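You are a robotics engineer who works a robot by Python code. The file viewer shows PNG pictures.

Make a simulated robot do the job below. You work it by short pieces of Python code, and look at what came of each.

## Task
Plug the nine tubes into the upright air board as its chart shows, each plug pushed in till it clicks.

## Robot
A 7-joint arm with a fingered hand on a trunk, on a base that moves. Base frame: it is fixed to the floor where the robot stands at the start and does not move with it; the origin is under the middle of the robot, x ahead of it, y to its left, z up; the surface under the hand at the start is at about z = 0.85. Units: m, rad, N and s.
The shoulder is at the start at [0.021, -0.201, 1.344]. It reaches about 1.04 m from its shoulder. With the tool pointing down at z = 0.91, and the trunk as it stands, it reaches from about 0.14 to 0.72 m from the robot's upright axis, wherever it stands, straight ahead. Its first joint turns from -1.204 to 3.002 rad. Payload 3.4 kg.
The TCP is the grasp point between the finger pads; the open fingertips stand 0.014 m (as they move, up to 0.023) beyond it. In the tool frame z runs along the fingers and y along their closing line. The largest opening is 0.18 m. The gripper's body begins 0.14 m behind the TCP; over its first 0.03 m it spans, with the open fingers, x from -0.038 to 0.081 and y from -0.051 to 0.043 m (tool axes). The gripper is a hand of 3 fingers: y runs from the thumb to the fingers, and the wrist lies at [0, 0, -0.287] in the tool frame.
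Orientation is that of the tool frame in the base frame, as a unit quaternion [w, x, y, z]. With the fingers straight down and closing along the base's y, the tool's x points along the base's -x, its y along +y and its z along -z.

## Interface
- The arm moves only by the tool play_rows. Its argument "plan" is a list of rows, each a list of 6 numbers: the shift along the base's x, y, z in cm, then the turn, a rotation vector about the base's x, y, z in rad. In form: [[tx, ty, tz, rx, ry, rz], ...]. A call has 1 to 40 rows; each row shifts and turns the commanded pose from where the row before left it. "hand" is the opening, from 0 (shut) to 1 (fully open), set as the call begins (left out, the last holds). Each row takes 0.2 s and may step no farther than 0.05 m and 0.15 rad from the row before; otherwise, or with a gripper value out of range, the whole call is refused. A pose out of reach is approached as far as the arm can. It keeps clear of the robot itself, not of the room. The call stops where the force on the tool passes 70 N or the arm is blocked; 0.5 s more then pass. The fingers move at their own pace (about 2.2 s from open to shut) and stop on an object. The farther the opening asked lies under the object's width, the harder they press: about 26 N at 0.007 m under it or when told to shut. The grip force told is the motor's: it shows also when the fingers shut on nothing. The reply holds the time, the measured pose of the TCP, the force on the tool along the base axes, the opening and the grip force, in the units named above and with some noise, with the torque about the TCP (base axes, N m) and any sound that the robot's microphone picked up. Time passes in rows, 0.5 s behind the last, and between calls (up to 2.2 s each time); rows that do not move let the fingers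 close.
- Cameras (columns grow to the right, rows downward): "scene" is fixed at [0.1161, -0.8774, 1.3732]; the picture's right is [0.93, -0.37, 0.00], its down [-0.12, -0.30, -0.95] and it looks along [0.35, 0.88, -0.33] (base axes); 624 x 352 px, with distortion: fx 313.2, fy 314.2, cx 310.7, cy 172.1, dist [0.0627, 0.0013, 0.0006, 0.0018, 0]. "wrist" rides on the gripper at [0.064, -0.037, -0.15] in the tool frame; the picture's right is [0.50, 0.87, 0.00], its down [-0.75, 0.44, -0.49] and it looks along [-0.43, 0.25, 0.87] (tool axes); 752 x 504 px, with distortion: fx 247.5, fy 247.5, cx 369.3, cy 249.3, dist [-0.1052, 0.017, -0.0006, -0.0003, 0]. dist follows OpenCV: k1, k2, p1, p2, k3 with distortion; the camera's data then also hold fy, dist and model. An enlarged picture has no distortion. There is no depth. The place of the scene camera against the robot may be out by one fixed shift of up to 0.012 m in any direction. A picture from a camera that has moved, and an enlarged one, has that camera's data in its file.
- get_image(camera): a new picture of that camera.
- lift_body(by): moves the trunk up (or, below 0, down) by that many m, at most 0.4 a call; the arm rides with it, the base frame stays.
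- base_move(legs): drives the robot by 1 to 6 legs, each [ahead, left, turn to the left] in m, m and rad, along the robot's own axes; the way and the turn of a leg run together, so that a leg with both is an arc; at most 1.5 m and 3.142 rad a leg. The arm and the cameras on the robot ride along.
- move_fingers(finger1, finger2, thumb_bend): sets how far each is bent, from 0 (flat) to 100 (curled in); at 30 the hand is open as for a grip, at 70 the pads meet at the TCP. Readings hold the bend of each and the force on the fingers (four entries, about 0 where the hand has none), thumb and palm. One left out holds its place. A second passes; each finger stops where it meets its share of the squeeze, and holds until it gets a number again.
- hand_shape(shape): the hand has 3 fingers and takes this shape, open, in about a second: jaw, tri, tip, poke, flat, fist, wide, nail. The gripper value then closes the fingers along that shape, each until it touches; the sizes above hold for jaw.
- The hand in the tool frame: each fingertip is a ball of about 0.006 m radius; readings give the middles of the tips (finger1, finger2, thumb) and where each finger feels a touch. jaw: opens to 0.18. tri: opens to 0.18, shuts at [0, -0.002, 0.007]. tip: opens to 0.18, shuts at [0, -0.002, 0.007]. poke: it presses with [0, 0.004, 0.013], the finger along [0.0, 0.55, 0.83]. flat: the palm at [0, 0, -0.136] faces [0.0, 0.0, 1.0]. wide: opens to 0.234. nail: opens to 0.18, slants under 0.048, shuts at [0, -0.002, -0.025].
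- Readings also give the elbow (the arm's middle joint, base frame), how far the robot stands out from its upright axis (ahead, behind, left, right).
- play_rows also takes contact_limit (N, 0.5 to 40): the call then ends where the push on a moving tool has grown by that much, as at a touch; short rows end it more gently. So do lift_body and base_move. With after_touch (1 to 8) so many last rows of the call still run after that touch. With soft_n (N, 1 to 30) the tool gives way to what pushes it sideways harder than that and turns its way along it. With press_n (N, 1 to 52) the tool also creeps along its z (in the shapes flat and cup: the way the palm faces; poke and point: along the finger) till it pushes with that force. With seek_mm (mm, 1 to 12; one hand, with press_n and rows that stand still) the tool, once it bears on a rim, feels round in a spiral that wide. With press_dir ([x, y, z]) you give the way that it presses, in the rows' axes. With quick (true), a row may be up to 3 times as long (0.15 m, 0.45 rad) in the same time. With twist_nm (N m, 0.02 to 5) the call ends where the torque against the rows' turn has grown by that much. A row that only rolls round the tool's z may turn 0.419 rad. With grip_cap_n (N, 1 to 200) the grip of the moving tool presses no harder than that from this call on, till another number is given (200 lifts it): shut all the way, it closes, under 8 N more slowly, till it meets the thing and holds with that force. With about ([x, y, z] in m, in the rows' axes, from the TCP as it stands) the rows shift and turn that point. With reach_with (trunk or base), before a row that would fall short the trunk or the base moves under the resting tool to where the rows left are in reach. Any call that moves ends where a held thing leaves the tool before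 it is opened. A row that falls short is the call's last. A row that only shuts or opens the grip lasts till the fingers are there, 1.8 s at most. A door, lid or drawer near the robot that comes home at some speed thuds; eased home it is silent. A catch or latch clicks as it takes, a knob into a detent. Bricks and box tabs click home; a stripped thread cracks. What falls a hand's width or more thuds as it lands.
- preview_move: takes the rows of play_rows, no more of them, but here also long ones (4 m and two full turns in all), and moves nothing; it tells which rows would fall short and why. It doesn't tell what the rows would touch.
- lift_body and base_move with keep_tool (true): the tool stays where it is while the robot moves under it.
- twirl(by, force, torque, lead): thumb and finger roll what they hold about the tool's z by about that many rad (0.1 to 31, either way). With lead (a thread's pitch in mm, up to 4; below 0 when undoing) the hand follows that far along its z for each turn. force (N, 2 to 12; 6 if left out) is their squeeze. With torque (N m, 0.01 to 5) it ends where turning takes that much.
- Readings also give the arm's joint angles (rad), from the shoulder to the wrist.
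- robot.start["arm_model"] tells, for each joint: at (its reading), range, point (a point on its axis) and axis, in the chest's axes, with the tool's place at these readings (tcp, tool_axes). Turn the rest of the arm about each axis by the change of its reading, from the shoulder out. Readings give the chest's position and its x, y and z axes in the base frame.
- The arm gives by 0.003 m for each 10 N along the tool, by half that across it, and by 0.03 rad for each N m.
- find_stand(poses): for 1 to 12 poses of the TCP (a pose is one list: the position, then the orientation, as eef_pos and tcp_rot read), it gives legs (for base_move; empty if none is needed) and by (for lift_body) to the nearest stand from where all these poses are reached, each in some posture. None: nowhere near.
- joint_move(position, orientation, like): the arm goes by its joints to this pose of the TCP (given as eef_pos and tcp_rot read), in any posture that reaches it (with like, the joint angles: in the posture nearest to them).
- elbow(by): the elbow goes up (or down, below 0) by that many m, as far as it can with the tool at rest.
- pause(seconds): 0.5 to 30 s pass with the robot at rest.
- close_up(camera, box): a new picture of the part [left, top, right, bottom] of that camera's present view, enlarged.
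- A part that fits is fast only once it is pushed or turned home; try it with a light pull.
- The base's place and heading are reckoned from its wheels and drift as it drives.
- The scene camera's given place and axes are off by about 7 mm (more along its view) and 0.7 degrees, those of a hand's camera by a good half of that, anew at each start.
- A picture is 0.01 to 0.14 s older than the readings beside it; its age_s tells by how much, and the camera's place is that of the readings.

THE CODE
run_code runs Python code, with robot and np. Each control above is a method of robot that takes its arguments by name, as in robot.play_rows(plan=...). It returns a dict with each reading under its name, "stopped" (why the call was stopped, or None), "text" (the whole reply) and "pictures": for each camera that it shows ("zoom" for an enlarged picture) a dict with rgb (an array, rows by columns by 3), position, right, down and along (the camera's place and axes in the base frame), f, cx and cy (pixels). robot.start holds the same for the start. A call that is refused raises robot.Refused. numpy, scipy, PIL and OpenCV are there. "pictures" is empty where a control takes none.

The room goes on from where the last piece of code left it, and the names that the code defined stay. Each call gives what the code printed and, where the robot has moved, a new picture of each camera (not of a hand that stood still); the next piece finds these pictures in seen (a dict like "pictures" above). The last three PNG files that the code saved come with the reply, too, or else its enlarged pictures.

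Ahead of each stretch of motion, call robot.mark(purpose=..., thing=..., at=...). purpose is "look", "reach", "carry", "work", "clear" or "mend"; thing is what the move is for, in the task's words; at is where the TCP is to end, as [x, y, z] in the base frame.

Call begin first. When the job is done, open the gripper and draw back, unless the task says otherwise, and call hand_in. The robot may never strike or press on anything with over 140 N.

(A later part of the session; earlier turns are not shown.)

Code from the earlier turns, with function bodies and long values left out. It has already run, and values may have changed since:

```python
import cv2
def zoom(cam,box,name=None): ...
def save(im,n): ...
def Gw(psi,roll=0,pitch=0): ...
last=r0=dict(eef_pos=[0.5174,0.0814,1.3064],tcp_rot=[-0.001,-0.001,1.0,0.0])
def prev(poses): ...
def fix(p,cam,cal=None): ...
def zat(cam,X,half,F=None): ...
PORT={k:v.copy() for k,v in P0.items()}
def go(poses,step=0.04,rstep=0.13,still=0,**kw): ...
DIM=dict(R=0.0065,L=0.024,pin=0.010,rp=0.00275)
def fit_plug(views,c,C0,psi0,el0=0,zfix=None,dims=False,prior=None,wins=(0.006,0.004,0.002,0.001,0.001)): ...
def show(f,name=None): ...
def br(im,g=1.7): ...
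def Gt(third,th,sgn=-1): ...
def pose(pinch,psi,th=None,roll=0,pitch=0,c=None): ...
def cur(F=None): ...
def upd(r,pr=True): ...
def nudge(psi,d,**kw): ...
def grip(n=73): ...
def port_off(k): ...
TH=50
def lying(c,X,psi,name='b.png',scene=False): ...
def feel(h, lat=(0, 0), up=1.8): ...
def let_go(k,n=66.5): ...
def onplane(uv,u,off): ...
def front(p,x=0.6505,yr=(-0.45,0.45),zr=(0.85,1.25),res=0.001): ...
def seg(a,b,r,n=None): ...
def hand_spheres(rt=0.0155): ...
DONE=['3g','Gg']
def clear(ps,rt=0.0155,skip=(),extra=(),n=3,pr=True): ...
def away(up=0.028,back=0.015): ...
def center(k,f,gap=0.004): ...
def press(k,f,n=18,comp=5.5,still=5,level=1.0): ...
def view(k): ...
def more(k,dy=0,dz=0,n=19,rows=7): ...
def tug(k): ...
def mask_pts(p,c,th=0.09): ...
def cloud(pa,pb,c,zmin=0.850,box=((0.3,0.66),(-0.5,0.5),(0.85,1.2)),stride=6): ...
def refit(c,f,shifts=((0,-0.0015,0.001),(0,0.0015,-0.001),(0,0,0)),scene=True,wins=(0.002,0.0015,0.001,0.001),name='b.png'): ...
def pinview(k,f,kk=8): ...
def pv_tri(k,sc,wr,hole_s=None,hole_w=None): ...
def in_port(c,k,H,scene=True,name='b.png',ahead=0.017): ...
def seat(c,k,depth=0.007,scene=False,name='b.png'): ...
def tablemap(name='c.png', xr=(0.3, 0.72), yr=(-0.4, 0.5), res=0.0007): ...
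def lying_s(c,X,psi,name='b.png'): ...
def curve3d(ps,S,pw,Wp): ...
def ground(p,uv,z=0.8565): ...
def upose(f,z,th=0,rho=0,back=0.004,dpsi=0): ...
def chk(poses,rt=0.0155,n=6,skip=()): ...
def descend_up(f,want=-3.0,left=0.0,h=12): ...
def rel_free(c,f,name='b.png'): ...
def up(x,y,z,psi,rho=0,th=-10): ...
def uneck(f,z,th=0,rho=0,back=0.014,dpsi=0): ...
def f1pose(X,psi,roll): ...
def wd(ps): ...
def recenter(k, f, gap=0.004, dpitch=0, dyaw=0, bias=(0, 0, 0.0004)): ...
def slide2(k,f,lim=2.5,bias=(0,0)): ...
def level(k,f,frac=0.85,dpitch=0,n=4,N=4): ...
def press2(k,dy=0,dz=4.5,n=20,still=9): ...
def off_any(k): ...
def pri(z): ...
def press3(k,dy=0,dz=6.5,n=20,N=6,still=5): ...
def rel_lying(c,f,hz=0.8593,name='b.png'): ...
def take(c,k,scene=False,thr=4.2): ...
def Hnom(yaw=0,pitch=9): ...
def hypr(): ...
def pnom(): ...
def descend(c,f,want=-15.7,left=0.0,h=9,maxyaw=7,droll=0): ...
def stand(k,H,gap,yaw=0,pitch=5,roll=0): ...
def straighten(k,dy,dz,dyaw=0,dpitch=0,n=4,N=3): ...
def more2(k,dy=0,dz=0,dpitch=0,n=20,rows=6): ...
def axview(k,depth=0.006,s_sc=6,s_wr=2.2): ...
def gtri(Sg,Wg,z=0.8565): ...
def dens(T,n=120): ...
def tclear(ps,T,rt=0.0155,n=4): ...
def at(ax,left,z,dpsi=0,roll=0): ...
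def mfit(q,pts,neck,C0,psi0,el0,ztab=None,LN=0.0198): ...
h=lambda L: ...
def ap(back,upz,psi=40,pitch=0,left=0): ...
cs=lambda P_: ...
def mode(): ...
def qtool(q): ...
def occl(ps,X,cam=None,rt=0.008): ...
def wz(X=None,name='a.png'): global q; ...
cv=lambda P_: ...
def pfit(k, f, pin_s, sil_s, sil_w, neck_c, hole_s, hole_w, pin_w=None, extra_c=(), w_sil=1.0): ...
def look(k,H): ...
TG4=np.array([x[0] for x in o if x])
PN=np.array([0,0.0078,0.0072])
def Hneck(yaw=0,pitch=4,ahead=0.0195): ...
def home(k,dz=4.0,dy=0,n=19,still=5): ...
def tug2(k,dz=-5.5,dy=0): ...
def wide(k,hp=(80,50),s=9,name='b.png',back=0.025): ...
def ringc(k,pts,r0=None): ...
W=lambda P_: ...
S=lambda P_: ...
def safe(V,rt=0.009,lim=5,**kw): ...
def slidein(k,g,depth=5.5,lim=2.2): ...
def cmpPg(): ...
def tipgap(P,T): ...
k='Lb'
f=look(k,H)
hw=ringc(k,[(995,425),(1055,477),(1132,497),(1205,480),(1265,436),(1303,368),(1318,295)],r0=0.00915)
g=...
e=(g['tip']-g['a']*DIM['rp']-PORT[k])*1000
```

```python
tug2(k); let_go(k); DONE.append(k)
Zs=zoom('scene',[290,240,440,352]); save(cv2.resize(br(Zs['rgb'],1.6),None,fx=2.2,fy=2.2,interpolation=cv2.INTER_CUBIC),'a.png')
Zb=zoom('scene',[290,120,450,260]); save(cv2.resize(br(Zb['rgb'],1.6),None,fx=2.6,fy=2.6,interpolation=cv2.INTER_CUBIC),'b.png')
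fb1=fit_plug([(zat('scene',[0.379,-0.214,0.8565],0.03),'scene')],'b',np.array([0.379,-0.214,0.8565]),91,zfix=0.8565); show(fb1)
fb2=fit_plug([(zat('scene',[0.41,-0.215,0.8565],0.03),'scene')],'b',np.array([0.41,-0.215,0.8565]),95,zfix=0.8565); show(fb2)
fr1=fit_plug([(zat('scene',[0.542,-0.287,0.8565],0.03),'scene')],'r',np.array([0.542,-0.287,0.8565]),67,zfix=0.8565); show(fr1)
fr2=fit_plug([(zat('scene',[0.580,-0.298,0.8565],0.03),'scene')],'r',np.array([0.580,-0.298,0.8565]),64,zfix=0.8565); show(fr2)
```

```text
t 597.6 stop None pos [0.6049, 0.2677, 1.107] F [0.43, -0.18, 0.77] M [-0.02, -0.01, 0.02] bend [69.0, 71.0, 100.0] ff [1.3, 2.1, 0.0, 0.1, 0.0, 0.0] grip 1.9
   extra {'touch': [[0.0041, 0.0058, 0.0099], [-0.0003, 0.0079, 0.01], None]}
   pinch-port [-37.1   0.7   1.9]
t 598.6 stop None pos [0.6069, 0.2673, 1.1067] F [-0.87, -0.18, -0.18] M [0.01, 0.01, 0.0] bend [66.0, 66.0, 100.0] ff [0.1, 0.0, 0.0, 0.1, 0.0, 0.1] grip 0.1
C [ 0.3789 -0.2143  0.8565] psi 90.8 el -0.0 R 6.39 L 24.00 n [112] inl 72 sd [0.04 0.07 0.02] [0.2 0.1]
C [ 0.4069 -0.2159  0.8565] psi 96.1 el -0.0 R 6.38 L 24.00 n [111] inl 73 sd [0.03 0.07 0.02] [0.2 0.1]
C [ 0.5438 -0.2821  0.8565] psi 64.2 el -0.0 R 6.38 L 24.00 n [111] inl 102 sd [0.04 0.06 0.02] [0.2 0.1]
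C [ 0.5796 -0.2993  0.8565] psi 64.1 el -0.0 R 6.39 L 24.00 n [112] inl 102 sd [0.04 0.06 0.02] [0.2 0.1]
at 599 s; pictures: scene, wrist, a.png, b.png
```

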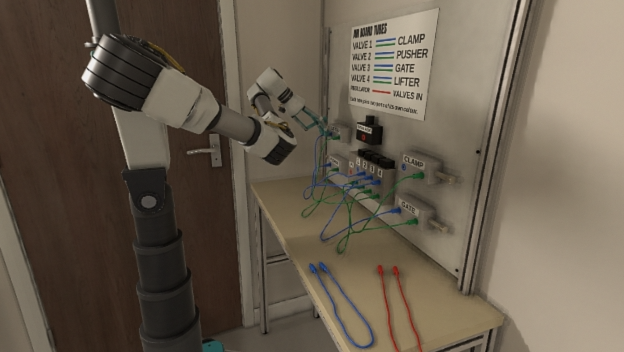

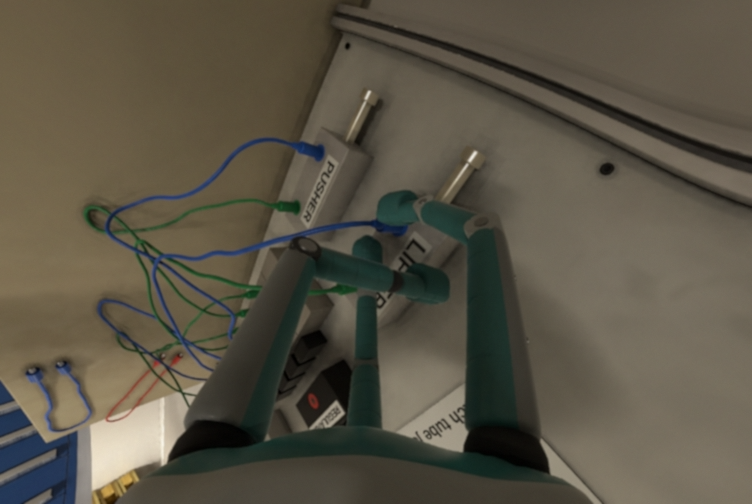

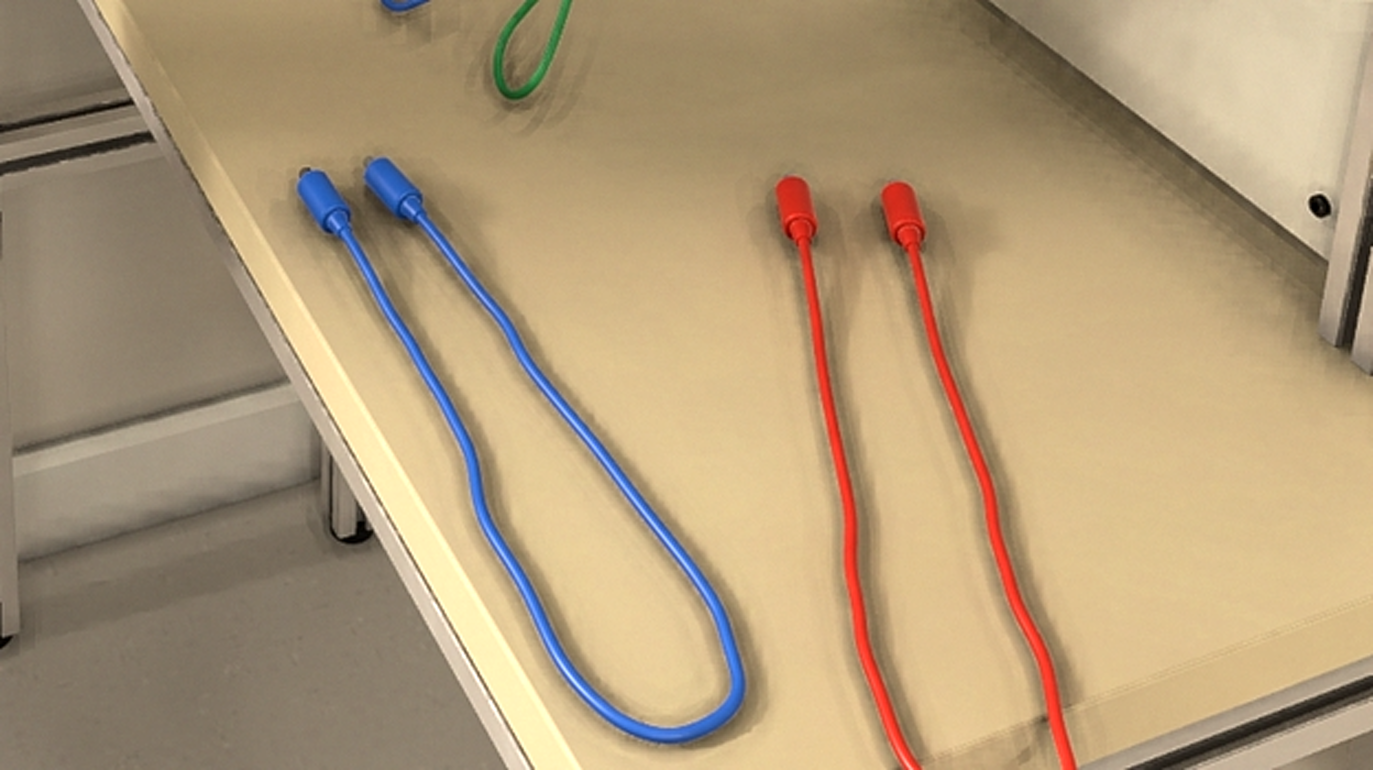

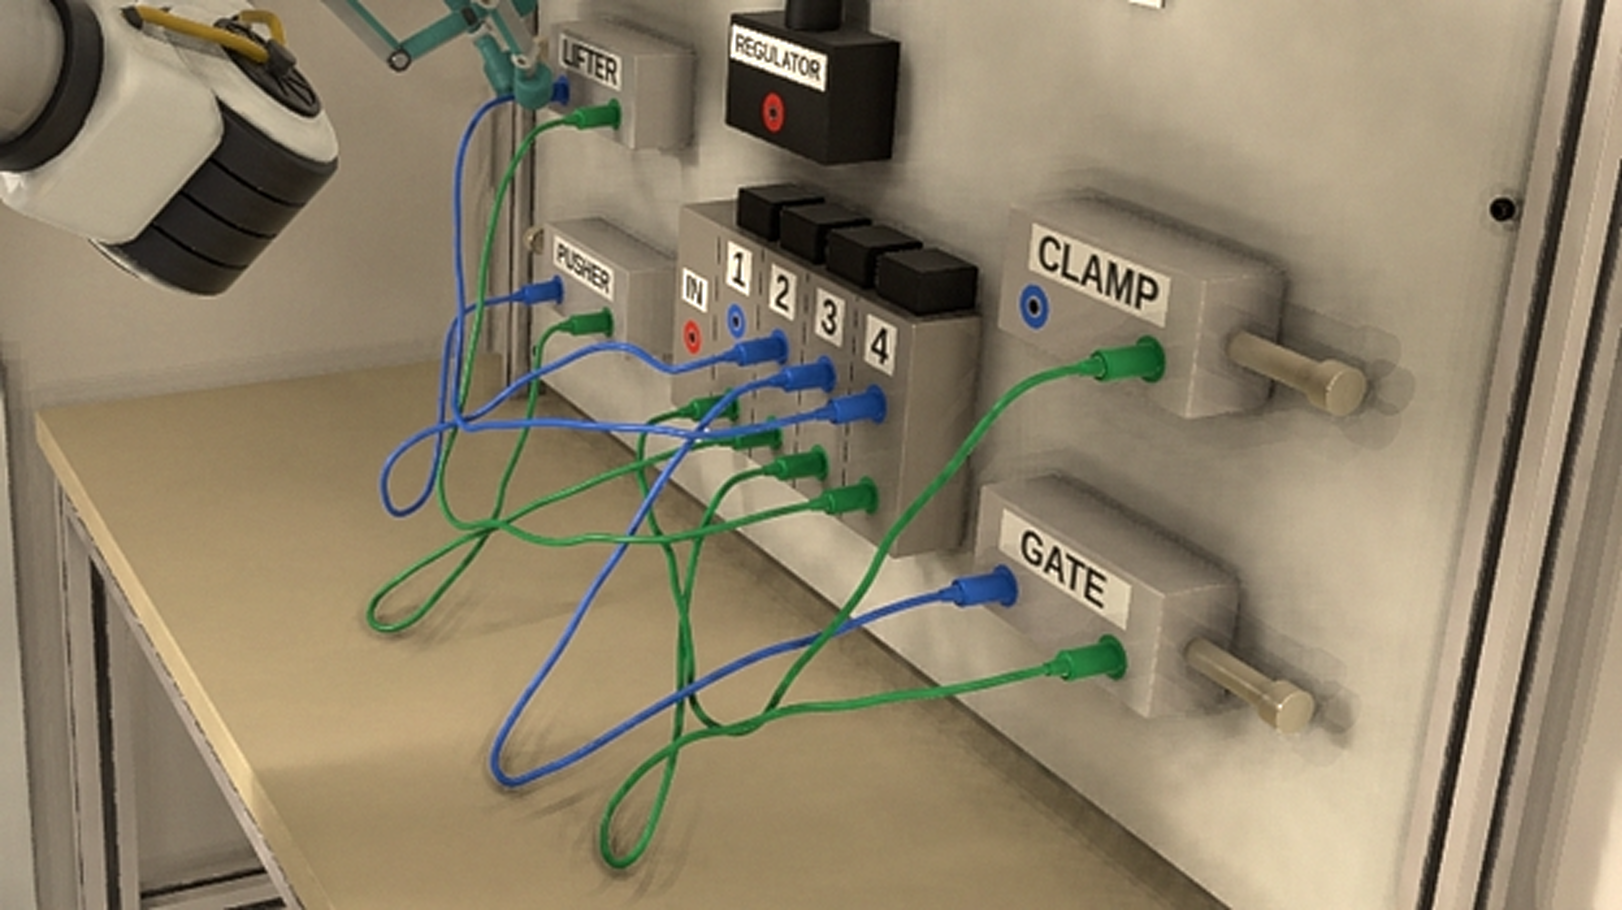

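```python
Zw=zoom('wrist',[60,180,360,381]); save(cv2.resize(br(Zw['rgb'],1.8),None,fx=2,fy=2,interpolation=cv2.INTER_CUBIC),'a.png')
print(Zb['rgb'].shape,Zw['rgb'].shape)
```

```text
(350, 624, 3) (503, 752, 3)
at 599 s; pictures: a.png
```

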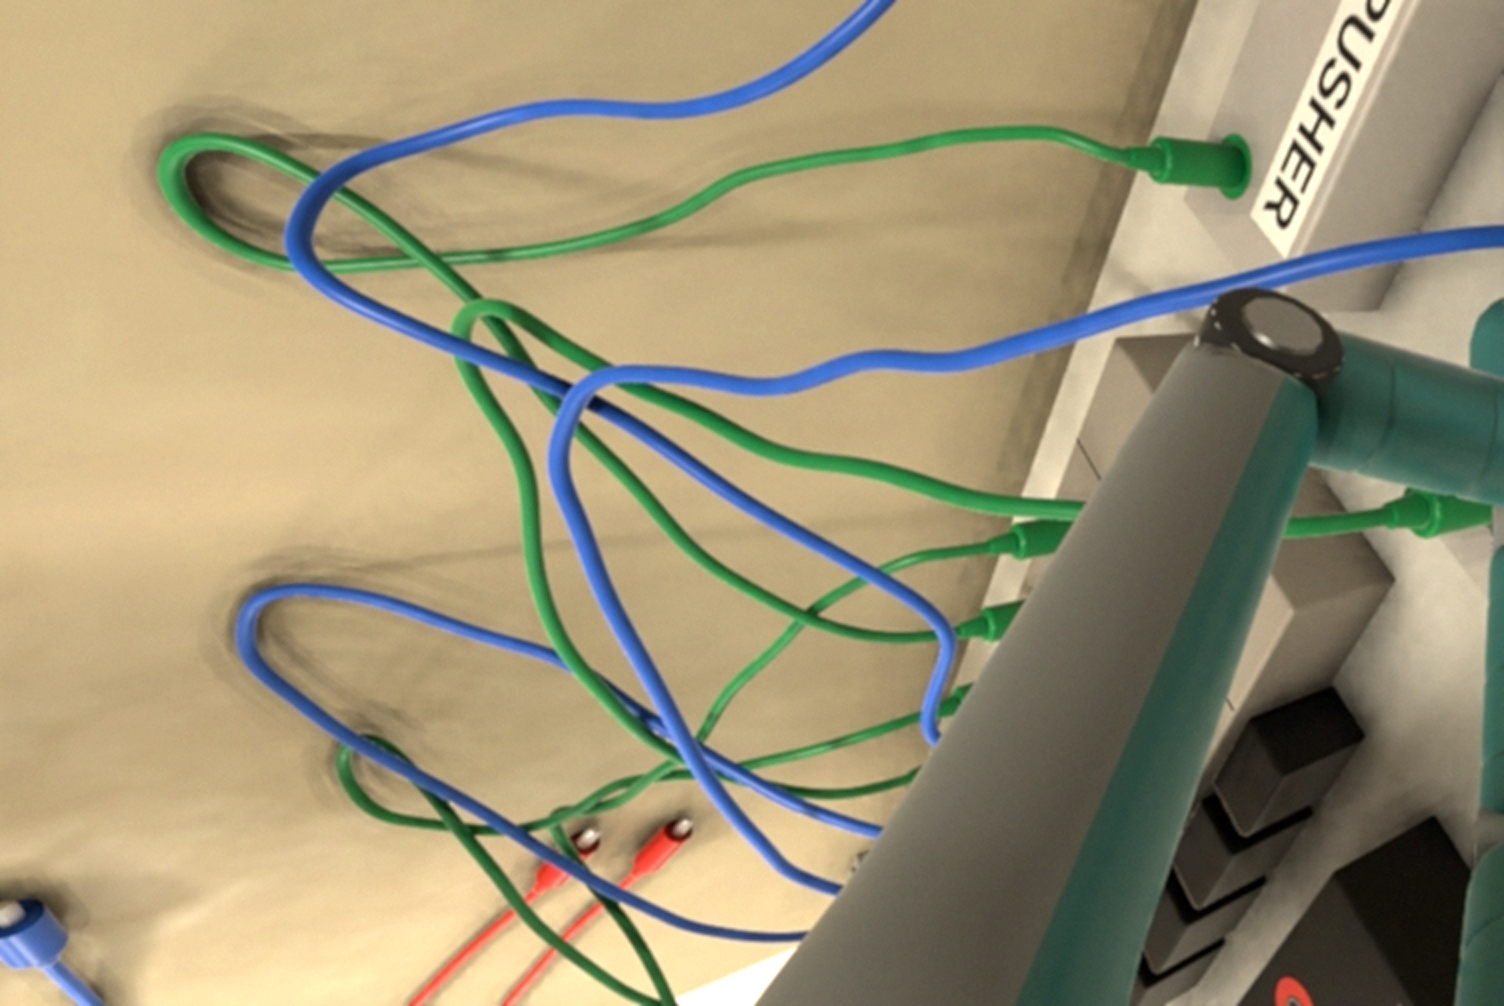

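```python
pw=fix(Zw,'wrist'); ps=fix(Zb,'scene')
W=lambda P_:(np.array(P_,float)+0.5)/2-0.5; S2=lambda P_:(np.array(P_,float)+0.5)/2.6-0.5
print('B3'); o=curve3d(ps,S2([(715,360),(675,371),(650,360),(622,345),(580,352),(530,380),(490,408),(440,428),(400,448),(384,485)]),pw,W([(940,742),(929,720),(940,680),(948,640),(925,608),(860,570),(760,510),(660,445),(560,390),(450,345),(350,302),(300,262),(300,215),(350,168),(450,132)]))
print('B4'); o=curve3d(ps,S2([(800,420),(740,431),(700,434),(640,428),(560,423),(500,425),(468,428),(457,400),(462,330),(459,250),(462,160)]),pw,W([(838,890),(790,872),(740,820),(690,755),(640,665),(590,565),(560,480),(565,420),(595,382),(660,374),(770,387),(870,361),(960,360),(1080,325),(1230,285),(1400,248)]))
H0=Hneck(0,3)
for kk,ex in (('1b',()),('1b',('IN',)),('IN',()),('IN',('1b',)),('REG',()),('Cb',())):
    for roll in (0,-10,-20):
        for yaw in (0,-8):
            P=stand(kk,H0,-0.016,yaw,3,roll); print(kk,ex,roll,yaw,wd(P),end=''); clear(P,rt=0.009,extra=ex,skip=(kk,))
        if kk!='IN': break
```

```text
B3
[275. 138.] []
[259. 142.] [[0.595, 0.009, 1.012]]
[250. 138.] [[0.593, 0.032, 1.011]]
[239. 132.] [[0.589, 0.058, 1.011]]
[223. 135.] [[0.573, 0.076, 1.003]]
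[204. 146.] [[0.55, 0.09, 0.985]]
[188. 157.] [[0.531, 0.101, 0.967]]
[169. 164.] [[0.507, 0.116, 0.954]]
[154. 172.] [[0.487, 0.124, 0.941]]
[147. 186.] [[0.477, 0.125, 0.92], [0.481, 0.136, 0.915]]
B4
[307. 161.] [[0.743, 0.122, 0.924]]
[284. 165.] [[0.697, 0.113, 0.927]]
[269. 167.] [[0.571, -0.064, 1.007], [0.668, 0.108, 0.931]]
[246. 164.] [[0.555, -0.033, 1.002], [0.626, 0.105, 0.941]]
[215. 162.] [[0.535, 0.018, 0.988], [0.577, 0.108, 0.95]]
[192. 163.] [[0.52, 0.061, 0.973], [0.54, 0.109, 0.953]]
[180. 164.] [[0.514, 0.091, 0.961], [0.522, 0.111, 0.953]]
[175. 154.] [[0.512, 0.103, 0.974], [0.52, 0.123, 0.966]]
[177. 127.] [[0.514, 0.103, 1.014], [0.533, 0.149, 0.997]]
[176.  96.] [[0.517, 0.114, 1.056], [0.546, 0.186, 1.033]]
[177.  61.] [[0.525, 0.132, 1.102], [0.566, 0.233, 1.075]]
1b () 0 0 0.477   clear [(12, '2bplug', 'f2thim'), (14, 'valve', 'f1thim'), (15, '2btube', 'f2thim')]
1b () 0 -8 0.499   clear [(11, 'valve', 'f1thim'), (16, 'sol', 'thtip'), (19, '2bplug', 'f2thim')]
1b ('IN',) 0 0 0.477   clear [(12, '2bplug', 'f2thim'), (14, 'valve', 'f1thim'), (15, '2btube', 'f2thim')]
1b ('IN',) 0 -8 0.499   clear [(11, 'valve', 'f1thim'), (16, 'sol', 'thtip'), (19, '2bplug', 'f2thim')]
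IN () 0 0 0.509   clear [(12, 'valve', 'thtip'), (27, 'sol', 'thtip'), (28, '1gplug', 'f2thim')]
IN () 0 -8 0.533   clear [(11, 'valve', 'thtip'), (31, 'sol', 'thtip'), (32, '1gplug', 'f2thim')]
IN () -10 0 0.529   clear [(12, 'valve', 'thtip'), (30, '1gplug', 'f2thim'), (33, '1gtube', 'f2thim')]
IN () -10 -8 0.557   clear [(10, 'valve', 'thtip'), (34, '1gplug', 'f2thim'), (38, '1gtube', 'f2thim')]
IN () -20 0 0.551   clear [(12, 'valve', 'thtip'), (32, '1gplug', 'f2thim'), (35, '1gtube', 'f2thim')]
IN () -20 -8 0.583   clear [(8, 'valve', 'thtip'), (36, '1gplug', 'f2thim'), (38, 'Lgtube', 'f1prox')]
IN ('1b',) 0 0 0.509   clear [(7, '1btube', 'f2mid'), (8, '1bplug', 'f2mid'), (12, 'valve', 'thtip')]
IN ('1b',) 0 -8 0.533   clear [(11, 'valve', 'thtip'), (14, '1btube', 'f2mid'), (16, '1bplug', 'f2mid')]
IN ('1b',) -10 0 0.529   clear [(12, 'valve', 'thtip'), (13, '1bplug', 'f2thim'), (14, '1btube', 'f2mid')]
IN ('1b',) -10 -8 0.557   clear [(10, 'valve', 'thtip'), (20, '1bplug', 'f2thim'), (21, '1btube', 'f2mid')]
IN ('1b',) -20 0 0.551   clear [(12, 'valve', 'thtip'), (16, '1bplug', 'f2thim'), (19, '1btube', 'f2thim')]
IN ('1b',) -20 -8 0.583   clear [(8, 'valve', 'thtip'), (22, '1bplug', 'f2thim'), (25, '1btube', 'f2thim')]
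REG () 0 0 0.447   clear [(14, 'reg', 'f1thim'), (48, 'sol', 'f1dist'), (61, 'board', 'thtip')]
REG () 0 -8 0.469   clear [(11, 'reg', 'f1thim'), (47, 'sol', 'f1dist'), (61, 'board', 'thtip')]
Cb () 0 0 0.392   clear [(13, 'C', 'f1thim'), (37, 'Cgplug', 'f2thim'), (40, 'Cgtube', 'f2thim')]
Cb () 0 -8 0.396   clear [(10, 'C', 'f1thim'), (44, 'Cgplug', 'f2thim'), (47, 'Cgtube', 'f2thim')]
at 599 s; pictures: none, as the robot has not moved
```

```python
TB3=np.array([(0.61,0.269,0.973),(0.585,0.262,0.96),(0.56,0.235,0.925),(0.53,0.2,0.895),(0.50,0.165,0.89),(0.481,0.136,0.915),(0.487,0.124,0.941),(0.507,0.116,0.954),(0.531,0.101,0.967),(0.55,0.09,0.985),(0.573,0.076,1.003),(0.589,0.058,1.011),(0.593,0.032,1.011),(0.595,0.009,1.012),(0.612,0,1.02)])
TB4=np.array([(0.612,-0.091,1.02),(0.59,-0.083,1.013),(0.571,-0.064,1.007),(0.555,-0.033,1.002),(0.535,0.018,0.988),(0.52,0.061,0.973),(0.514,0.091,0.961),(0.52,0.123,0.966),(0.533,0.149,0.997),(0.546,0.186,1.033),(0.566,0.233,1.075),(0.59,0.26,1.098),(0.612,0.269,1.103)])
k='Cb'; f=fb2; N=f['C']-f['a']*0.0175
V=[pose([0.610,0.269,1.124],-2,pitch=5,c=PN),pose([0.575,0.262,1.135],6,pitch=1,c=PN),pose([0.53,0.22,1.125],25,c=PN),pose([0.49,0.13,1.085],52,c=PN),pose([0.46,0.03,1.03],76,c=PN),pose([0.43,-0.12,0.97],90,c=PN),pose([N[0],N[1]+0.01,0.91],95,c=PN),pose([N[0],N[1],0.884],95,c=PN)]
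for P in V: print(wd(P),tclear(P,TG4,n=1)[0][:2],tclear(P,TB4,n=1)[0][:2])
print(safe(V,rt=0.0155,skip=('Lb',))); print(prev(V)['text'])
```

```text
0.61 ('f2thim', 47) ('f2dist', 16)
0.551 ('f2thim', 55) ('f2dist', 32)
0.445 ('f2thim', 51) ('f2dist', 55)
0.37 ('f2thim', 66) ('f2dist', 83)
0.406 ('f2thim', 113) ('f2thim', 61)
0.476 ('f2thim', 213) ('f2mid', 118)
0.541 ('f2thim', 301) ('f2mid', 212)
0.558 ('f2thim', 310) ('f2prox', 226)
   clearance per leg [24, 35, 41, 52, 101, 102, 115, 119] | every row is in reach
True
every row is in reach
fingertips at the last pose, as now bent (base frame): [[0.396, -0.236, 0.884], [0.423, -0.233, 0.884], [0.41, -0.239, 0.948]]
at 599 s; pictures: scene, wrist
```

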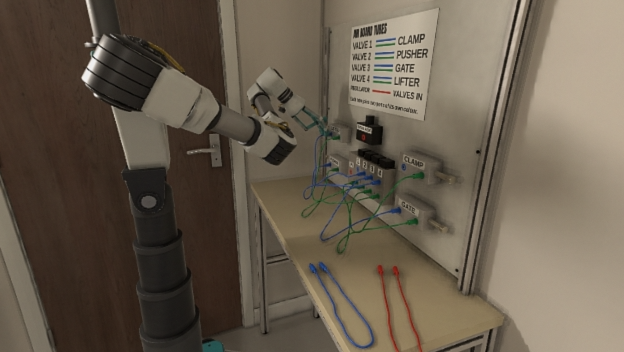

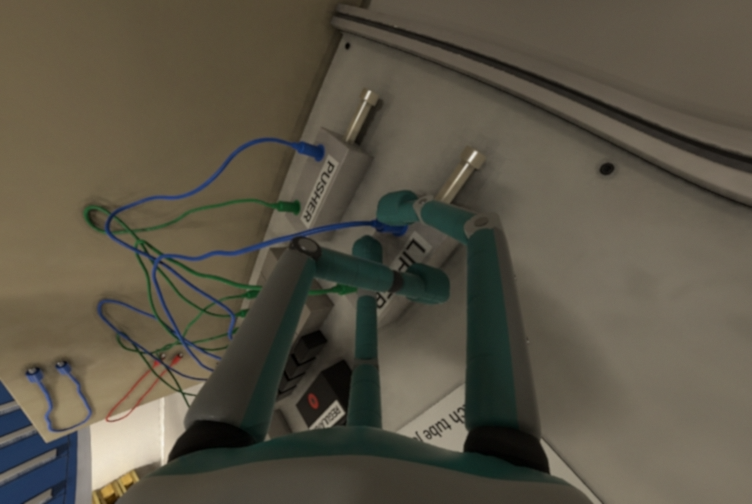

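```python
robot.mark(purpose='reach',thing='blue tube for VALVE 1 and CLAMP, first plug',at=[float(x) for x in V[-1][0]])
go(V,step=0.045,still=1); print(last['elbow'])
f=lying('b',f['C'],f['psi']); print((Gw(f['psi']).T@(pnom()-f['C'])*1000).round(1))
```

```text
t 603.6 stop None pos [0.4115, -0.2458, 0.8831] F [0.2, 0.0, -0.3] M [0.02, 0.04, -0.02] bend [66.0, 66.0, 100.0] ff [0.0, 0.0, 0.0, 0.0, 0.0, 0.1] grip 0.1
   err mm [ 0.5 -1.4 -0.9] deg [ 0.3   0.01 -0.  ] q [0.702, 1.276, -1.133, 1.812, 2.178, -1.016, -1.553]
[0.1236, -0.5571, 1.2467]
C [ 0.4058 -0.2176  0.8565] psi 96.7 el -0.0 R 6.39 L 24.00 n [90] inl 88 sd [0.03 0.09 0.02] [0.2 0.1]
pinch rel to plug [-17.8  -0.9  26.7]
[-17.5  -1.5  26.6]
at 604 s; pictures: scene, wrist, b.png
```

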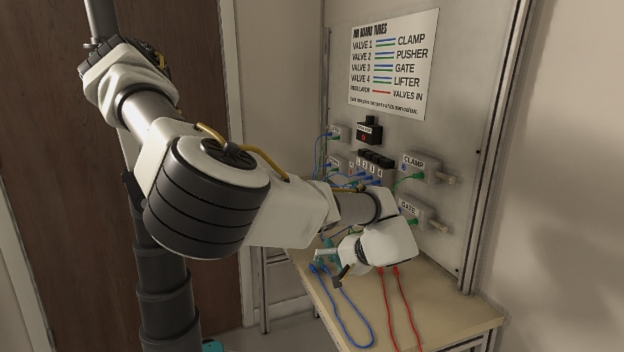

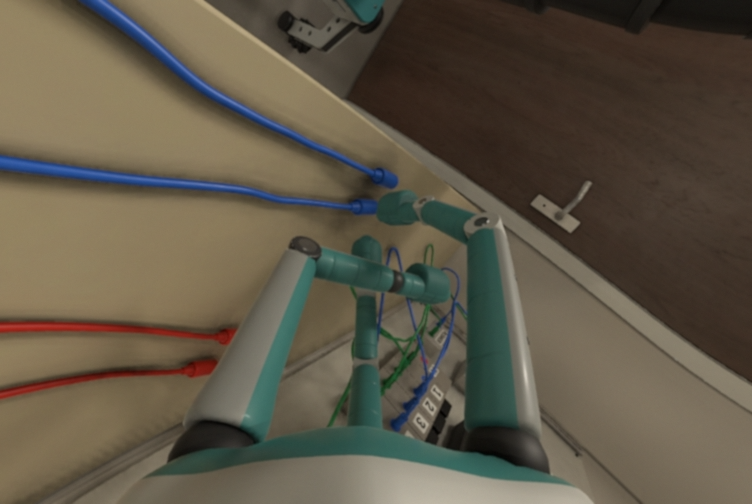

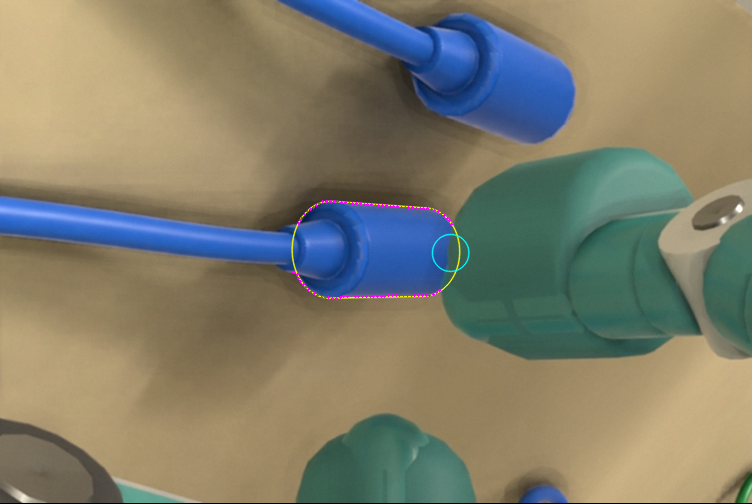

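```python
feel(26.5,(-0.7,0.0),up=1.4); wz(name='c.png'); print((Gw(f['psi']).T@(pnom()-f['C'])*1000).round(1))
```

```text
t 607.2 stop None pos [0.4116, -0.2454, 0.8568] F [0.0, 0.2, -0.4] M [-0.01, 0.0, -0.01] bend [66.0, 66.0, 100.0] ff [0.0, 0.0, 0.0, 0.0, 0.0, 0.0] grip 0.1
   extra {'a touch in row 11; it went on from row 16': ''}
   tips [[0.0128, 0.007, 0.0087], [-0.0127, 0.0081, 0.009]] [0.8564 0.8571]
[-19.2  -2.8   1.5]
at 607 s; pictures: scene, wrist, c.png
```

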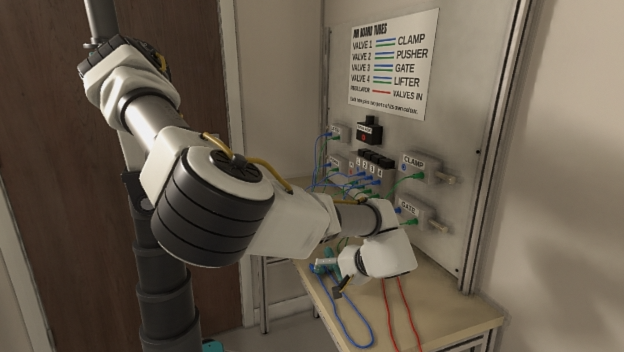

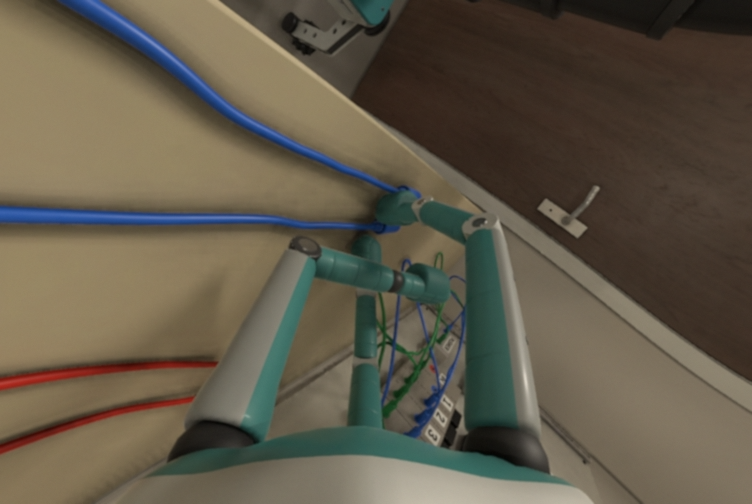

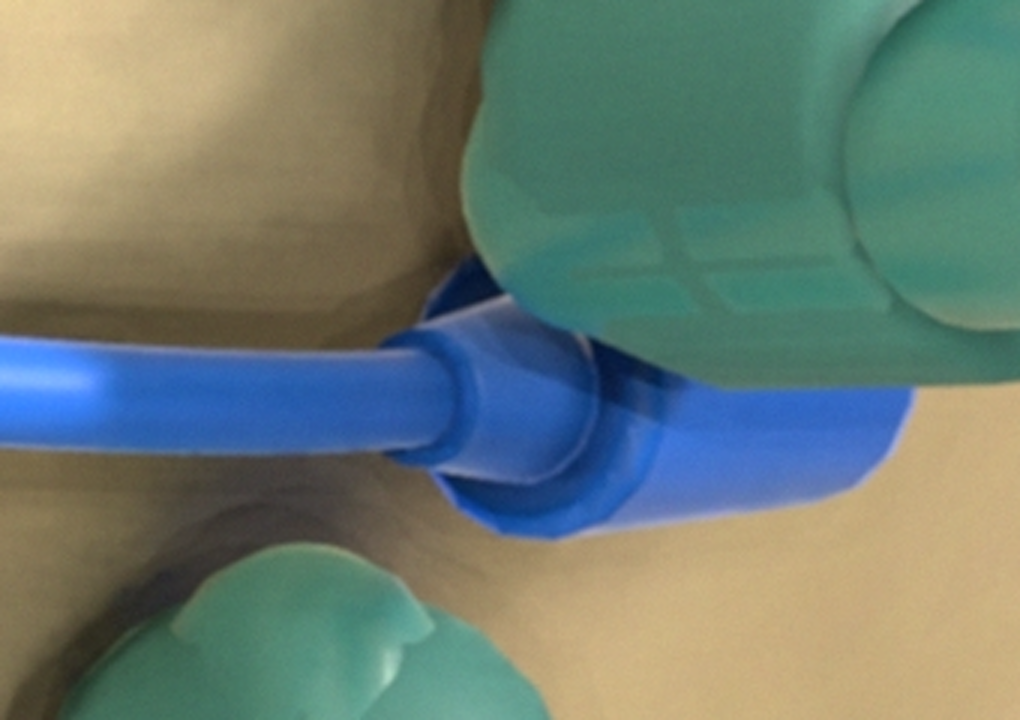

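```python
nudge(95,[0.7,1.9,-0.2]); wz(name='a.png')
ok=grip(73); mode()
if ok:
    robot.mark(purpose='carry',thing='blue tube plug to CLAMP blue port',at=[0.598,-0.2,1.106])
    upd(robot.play_rows(plan=[[0,0,0.25,0,0,0],[0.05,0,0.5,0,0,0],[0.2,0,0.7,0,0,0]],grip_cap_n=12)); mode()
wz(name='c.png')
```

```text
t 607.8 stop None pos [0.4097, -0.2442, 0.855] F [0.2, 0.3, -0.2] M [0.02, -0.01, -0.01] bend [66.0, 66.0, 100.0] ff [0.0, 0.0, 0.1, 0.0, 0.0, 0.1] grip 0.0
t 608.6 stop None pos [0.4082, -0.2441, 0.8576] F [0.0, 0.49, 2.26] M [0.07, -0.03, -0.04] bend [69.0, 70.0, 100.0] ff [5.5, 6.1, 0.0, 0.1, 0.0, 0.1] grip 5.4
   extra {'touch': [[0.0072, 0.0054, 0.0122], [-0.0052, 0.0032, 0.0111], None]}
   tips [[0.0083, 0.0032, 0.0065], [-0.0076, 0.003, 0.0052]] [0.8566 0.8573]
   MODE ff [5.5, 6.1] sep 16.0 y 3.2 3.0 fw 5.2 up -2.8 lat 6.2
t 609.8 stop None pos [0.4102, -0.244, 0.8718] F [-0.7, 0.6, -0.2] M [0.0, 0.02, 0.01] bend [69.0, 71.0, 100.0] ff [3.6, 4.4, 0.0, 0.0, 0.0, 0.0] grip 4.3
   extra {'touch': [[0.0045, 0.0021, 0.007], [-0.0021, 0.0019, 0.0067], None]}
   MODE ff [3.6, 4.4] sep 15.2 y 0.6 0.6 fw 2.6 up -0.3 lat 3.3
at 610 s; pictures: scene, wrist, a.png, c.png
```

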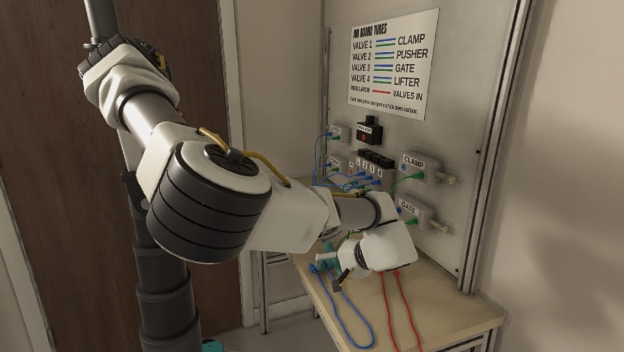

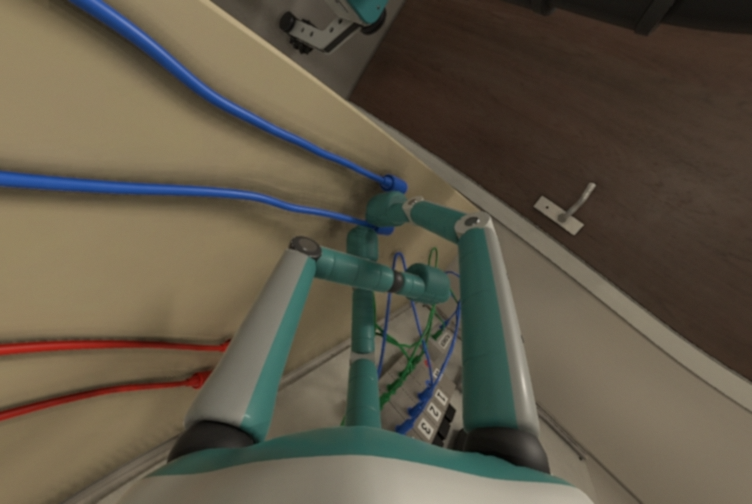

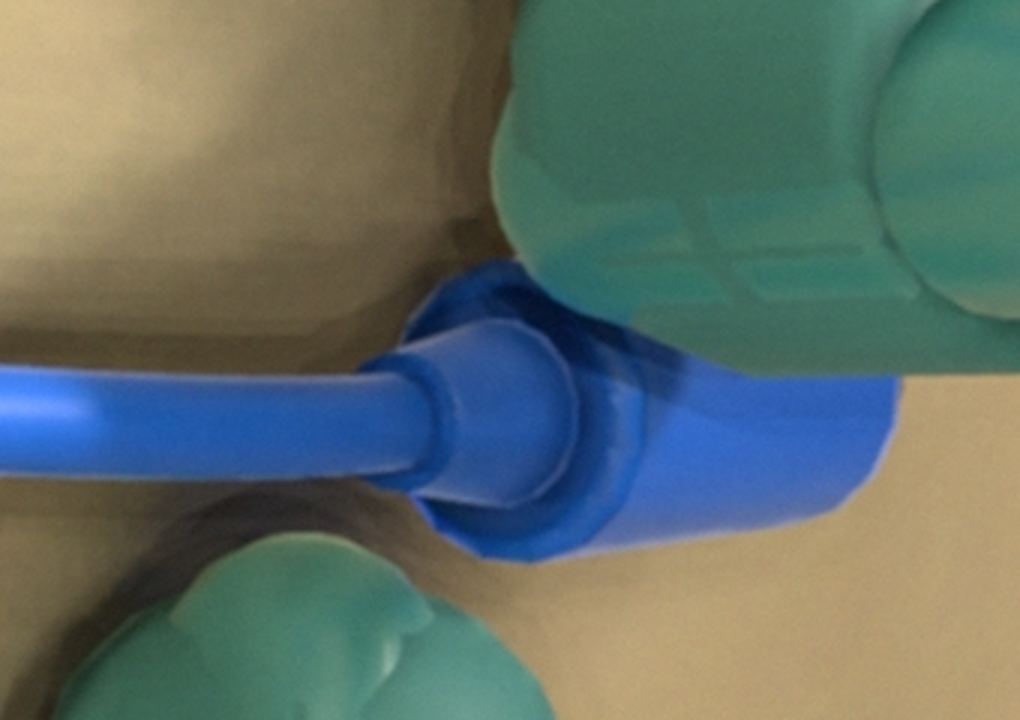

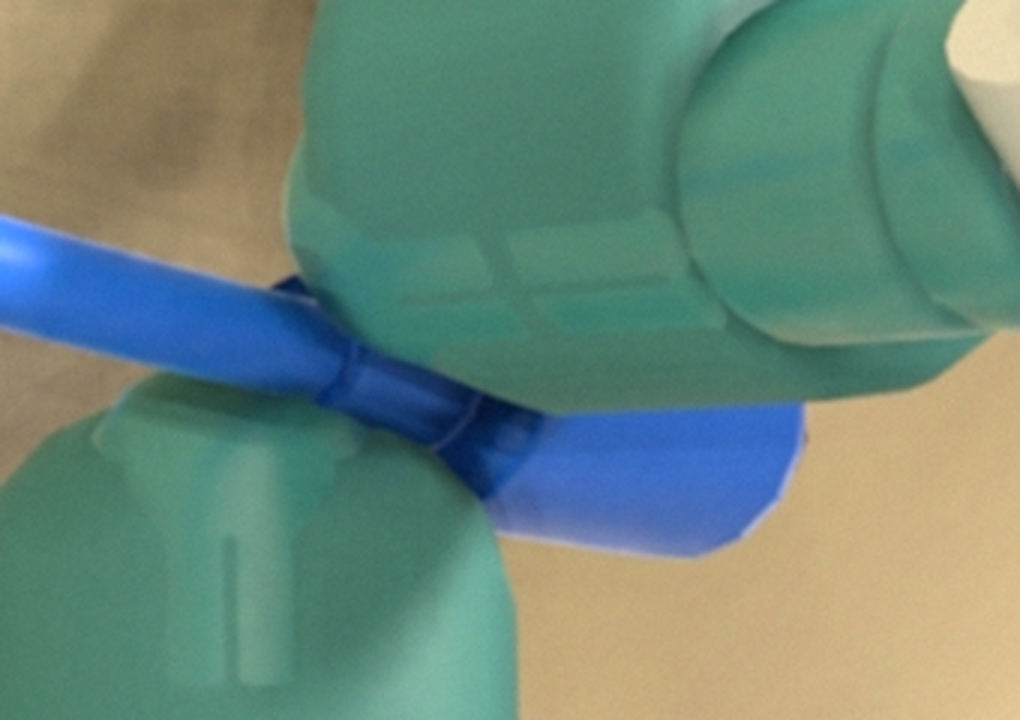

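```python
H=Hneck(-2,0); H['C']=H['C']+Gt('th',TH)@np.array([-0.0025,0.001,-0.001]); H['tip']=H['C']+H['a']*0.022
TCg=np.array([(0.612,-0.272,1.103),(0.595,-0.268,1.097),(0.578,-0.25,1.07),(0.565,-0.225,1.03),(0.55,-0.19,0.97),(0.54,-0.15,0.9)])
V=[pose([0.425,-0.235,0.93],88,c=PN),pose([0.465,-0.23,1.01],64,c=PN),pose([0.52,-0.215,1.075],38,c=PN),pose([0.565,-0.205,1.103],16,c=PN),stand(k,H,0.022,6,0),stand(k,H,0.010,3,1)]
for P in V: print(wd(P),tclear(P,TCg,n=1)[0][:2],tipgap(P,TCg))
ok=safe(V); print(ok)
```

```text
0.529 ('f2prox', 99) 122
0.443 ('f2thim', 69) 76
0.364 ('f2thim', 37) 53
0.335 ('f2thim', 33) 65
0.35 ('f2thim', 34) 74
0.363 ('f2thim', 36) 78
   clearance per leg [113, 101, 63, 44, 37, 36] | every row is in reach
True
at 610 s; pictures: scene, wrist
```

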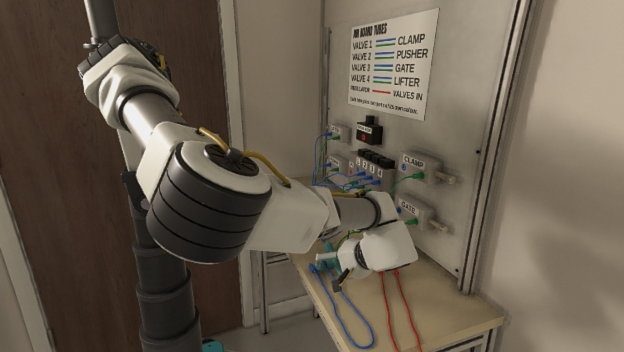

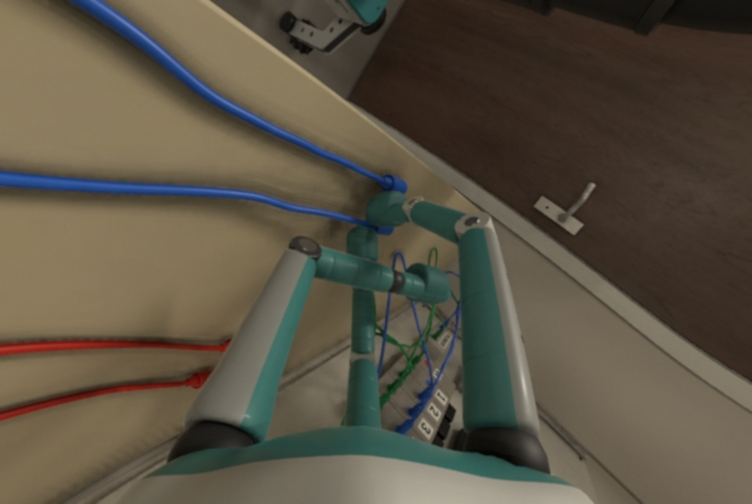

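```python
V=[pose([0.425,-0.235,0.93],88,c=PN),pose([0.47,-0.23,1.015],64,c=PN),pose([0.533,-0.22,1.085],40,c=PN),pose([0.575,-0.212,1.105],22,c=PN),stand(k,H,0.017,10,0),stand(k,H,0.010,3,1)]
print([wd(P) for P in V])
if safe(V):
    r=go(V,step=0.03,still=1); mode(); print(last['elbow'])
    if not r['stopped']: f=look(k,H)
```

```text
[0.529, 0.445, 0.383, 0.359, 0.359, 0.363]
   clearance per leg [113, 95, 49, 32, 31, 35] | every row is in reach
t 613.2 stop None pos [0.5956, -0.1996, 1.1061] F [0.9, 1.3, -0.8] M [0.0, -0.06, -0.03] bend [70.0, 71.0, 100.0] ff [3.8, 3.7, 0.0, 0.0, 0.0, 0.0] grip 3.4
   extra {'touch': [[0.0051, -0.0001, 0.0063], [-0.0009, -0.0011, 0.0048], None]}
   err mm [-0.2  0.8 -1. ] deg [-0.14  0.38 -0.03] q [0.853, 1.016, -1.084, 2.405, 0.422, -1.421, 1.21]
   MODE ff [3.8, 3.7] sep 14.5 y 0.6 -0.4 fw 0.8 up -1.6 lat 3.0
[0.2031, -0.5134, 1.2055]
   view offset mm [ 0.  -0.7 -0.2] ['Gb', '4b', 'Gg', '4g']
   predicted psi 1.0 el -1.4 ball-port [-12.9   1.4  -1. ]
split at 720
at 613 s; pictures: scene, wrist, a.png, c.png
```

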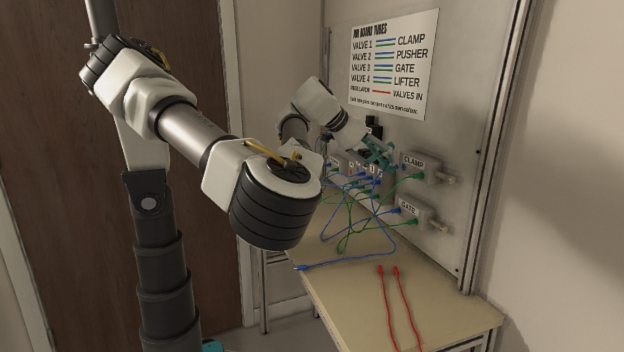

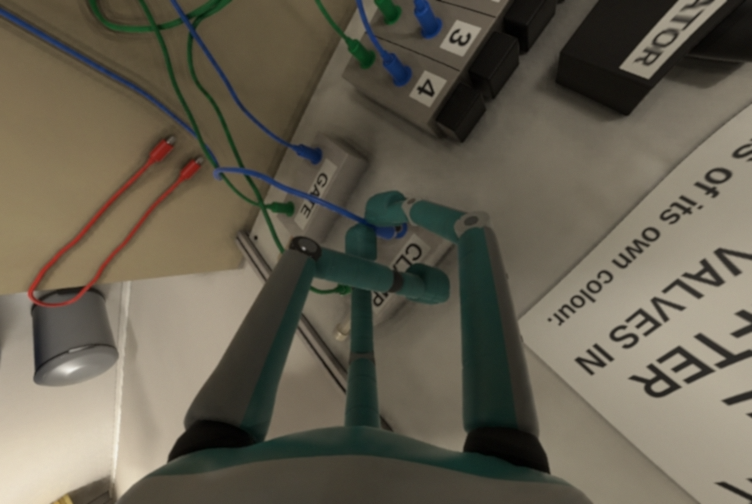

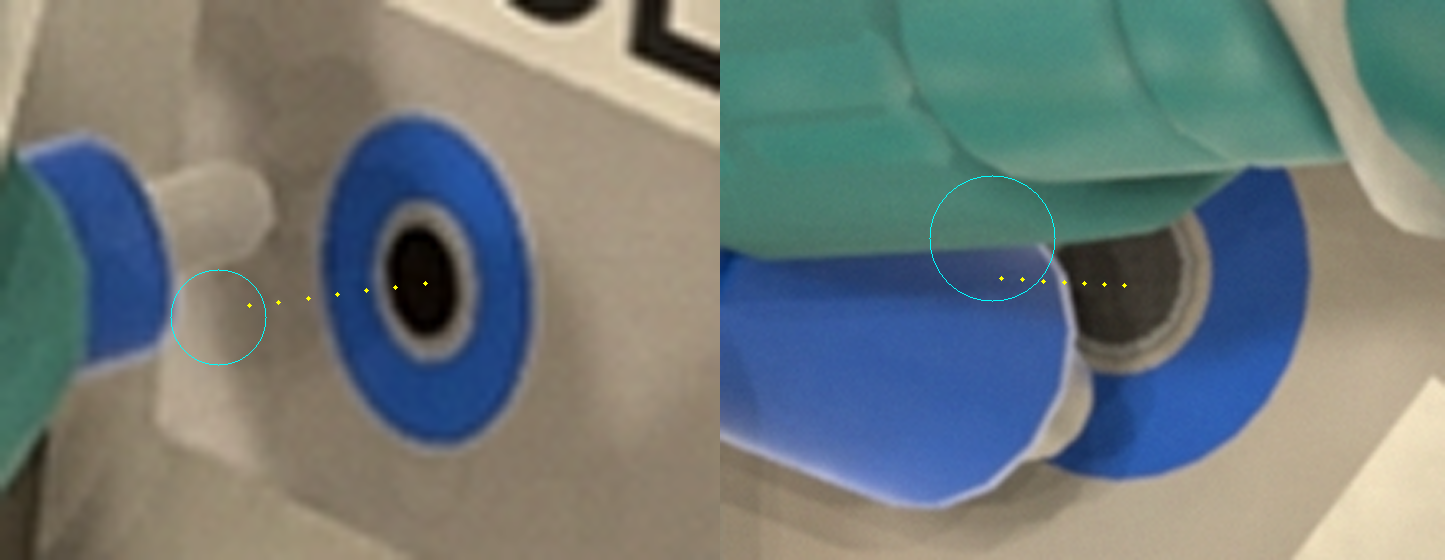

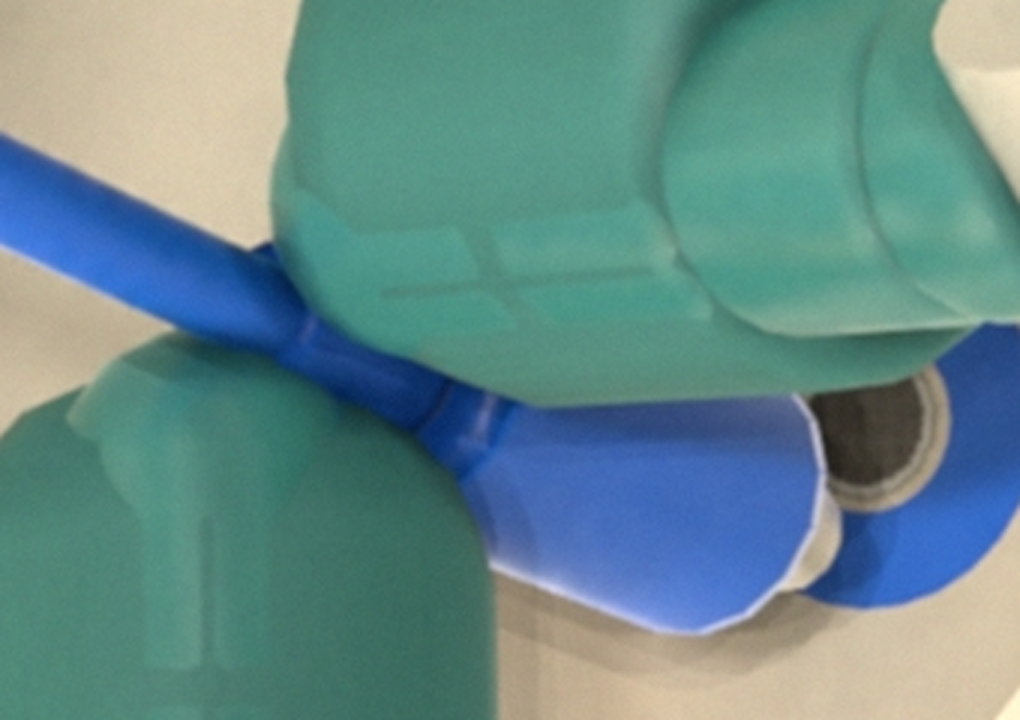

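```python
hw=ringc(k,[(1060,470),(1120,479),(1185,465),(1250,422),(1290,358),(1309,275),(1298,205)],r0=0.00915)
g=pfit(k,f,(226,210),[(22,155),(80,135),(115,155),(150,205),(172,280),(165,342),(85,376)],[(722,439),(820,472),(900,503),(935,507),(975,497),(1025,458),(1062,398),(1078,335),(1070,280),(1045,247)],(272,300),(426,282),hw,pin_w=(1031,398),
       extra_c=[(495,568),(570,598),(660,631),(700,634),(745,617),(785,580),(815,530),(826,470),(818,425),(800,398)]); hypr()
```

```text
ring r 9.15 off [ 0.   0.2 -0.3] res [ 0.13 -0.01 -0.08  0.   -0.04  0.07  0.05  0.01] hole_w [1123.  279.]
   res [ 0.1  0.6  0.1  0.2  0.4  0.6  0.1  0.7 -0.6 -0.4  0.   0.3 -0.1 -0.2  0.6  0.7 -0.6  0.4  0.4 -0.1  0.  -0.2 -0.6 -0.1  0.2  0.3 -0.4  0.8  0.5
  1.2  0.3 -0.1  0.5]
   psi -7.1 el 12.5 ball - port [-15.5  -2.    6.5] neck(17)-pinch [ 2.1  0.5 -1.9]
hand yaw,pitch,roll [ 3.   1.4 -0.1]
at 613 s; pictures: none, as the robot has not moved
```

```python
recenter(k,g,gap=0.0035,dpitch=8,dyaw=6,bias=(0,0,0)); H=g['H']; mode(); print(last['joint angles']); clear(cur(),rt=0.009); f=look(k,H)
```

```text
t 614.4 stop None pos [0.6049, -0.2036, 1.1063] F [0.3, 0.3, 0.3] M [0.02, -0.04, -0.01] bend [70.0, 71.0, 100.0] ff [3.8, 3.7, 0.0, 0.0, 0.0, 0.1] grip 3.1
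   extra {'touch': [[0.0058, 0.0004, 0.0064], [-0.001, -0.001, 0.0049], None]}
   MODE ff [3.8, 3.7] sep 14.5 y 0.6 -0.4 fw 1.0 up -1.4 lat 3.4
[0.948, 1.03, -1.031, 2.328, 0.733, -1.381, 1.037]
   clear [(25, 'C', 'f2thim'), (36, 'Cgplug', 'f2thim'), (37, 'Cgtube', 'f2thim')]
   view offset mm [ 0.  -0.9  1.5] ['Gg', '4g']
   predicted psi -1.2 el 4.4 ball-port [-6.2 -0.3 -0.4]
split at 720
at 614 s; pictures: scene, wrist, a.png, c.png
```

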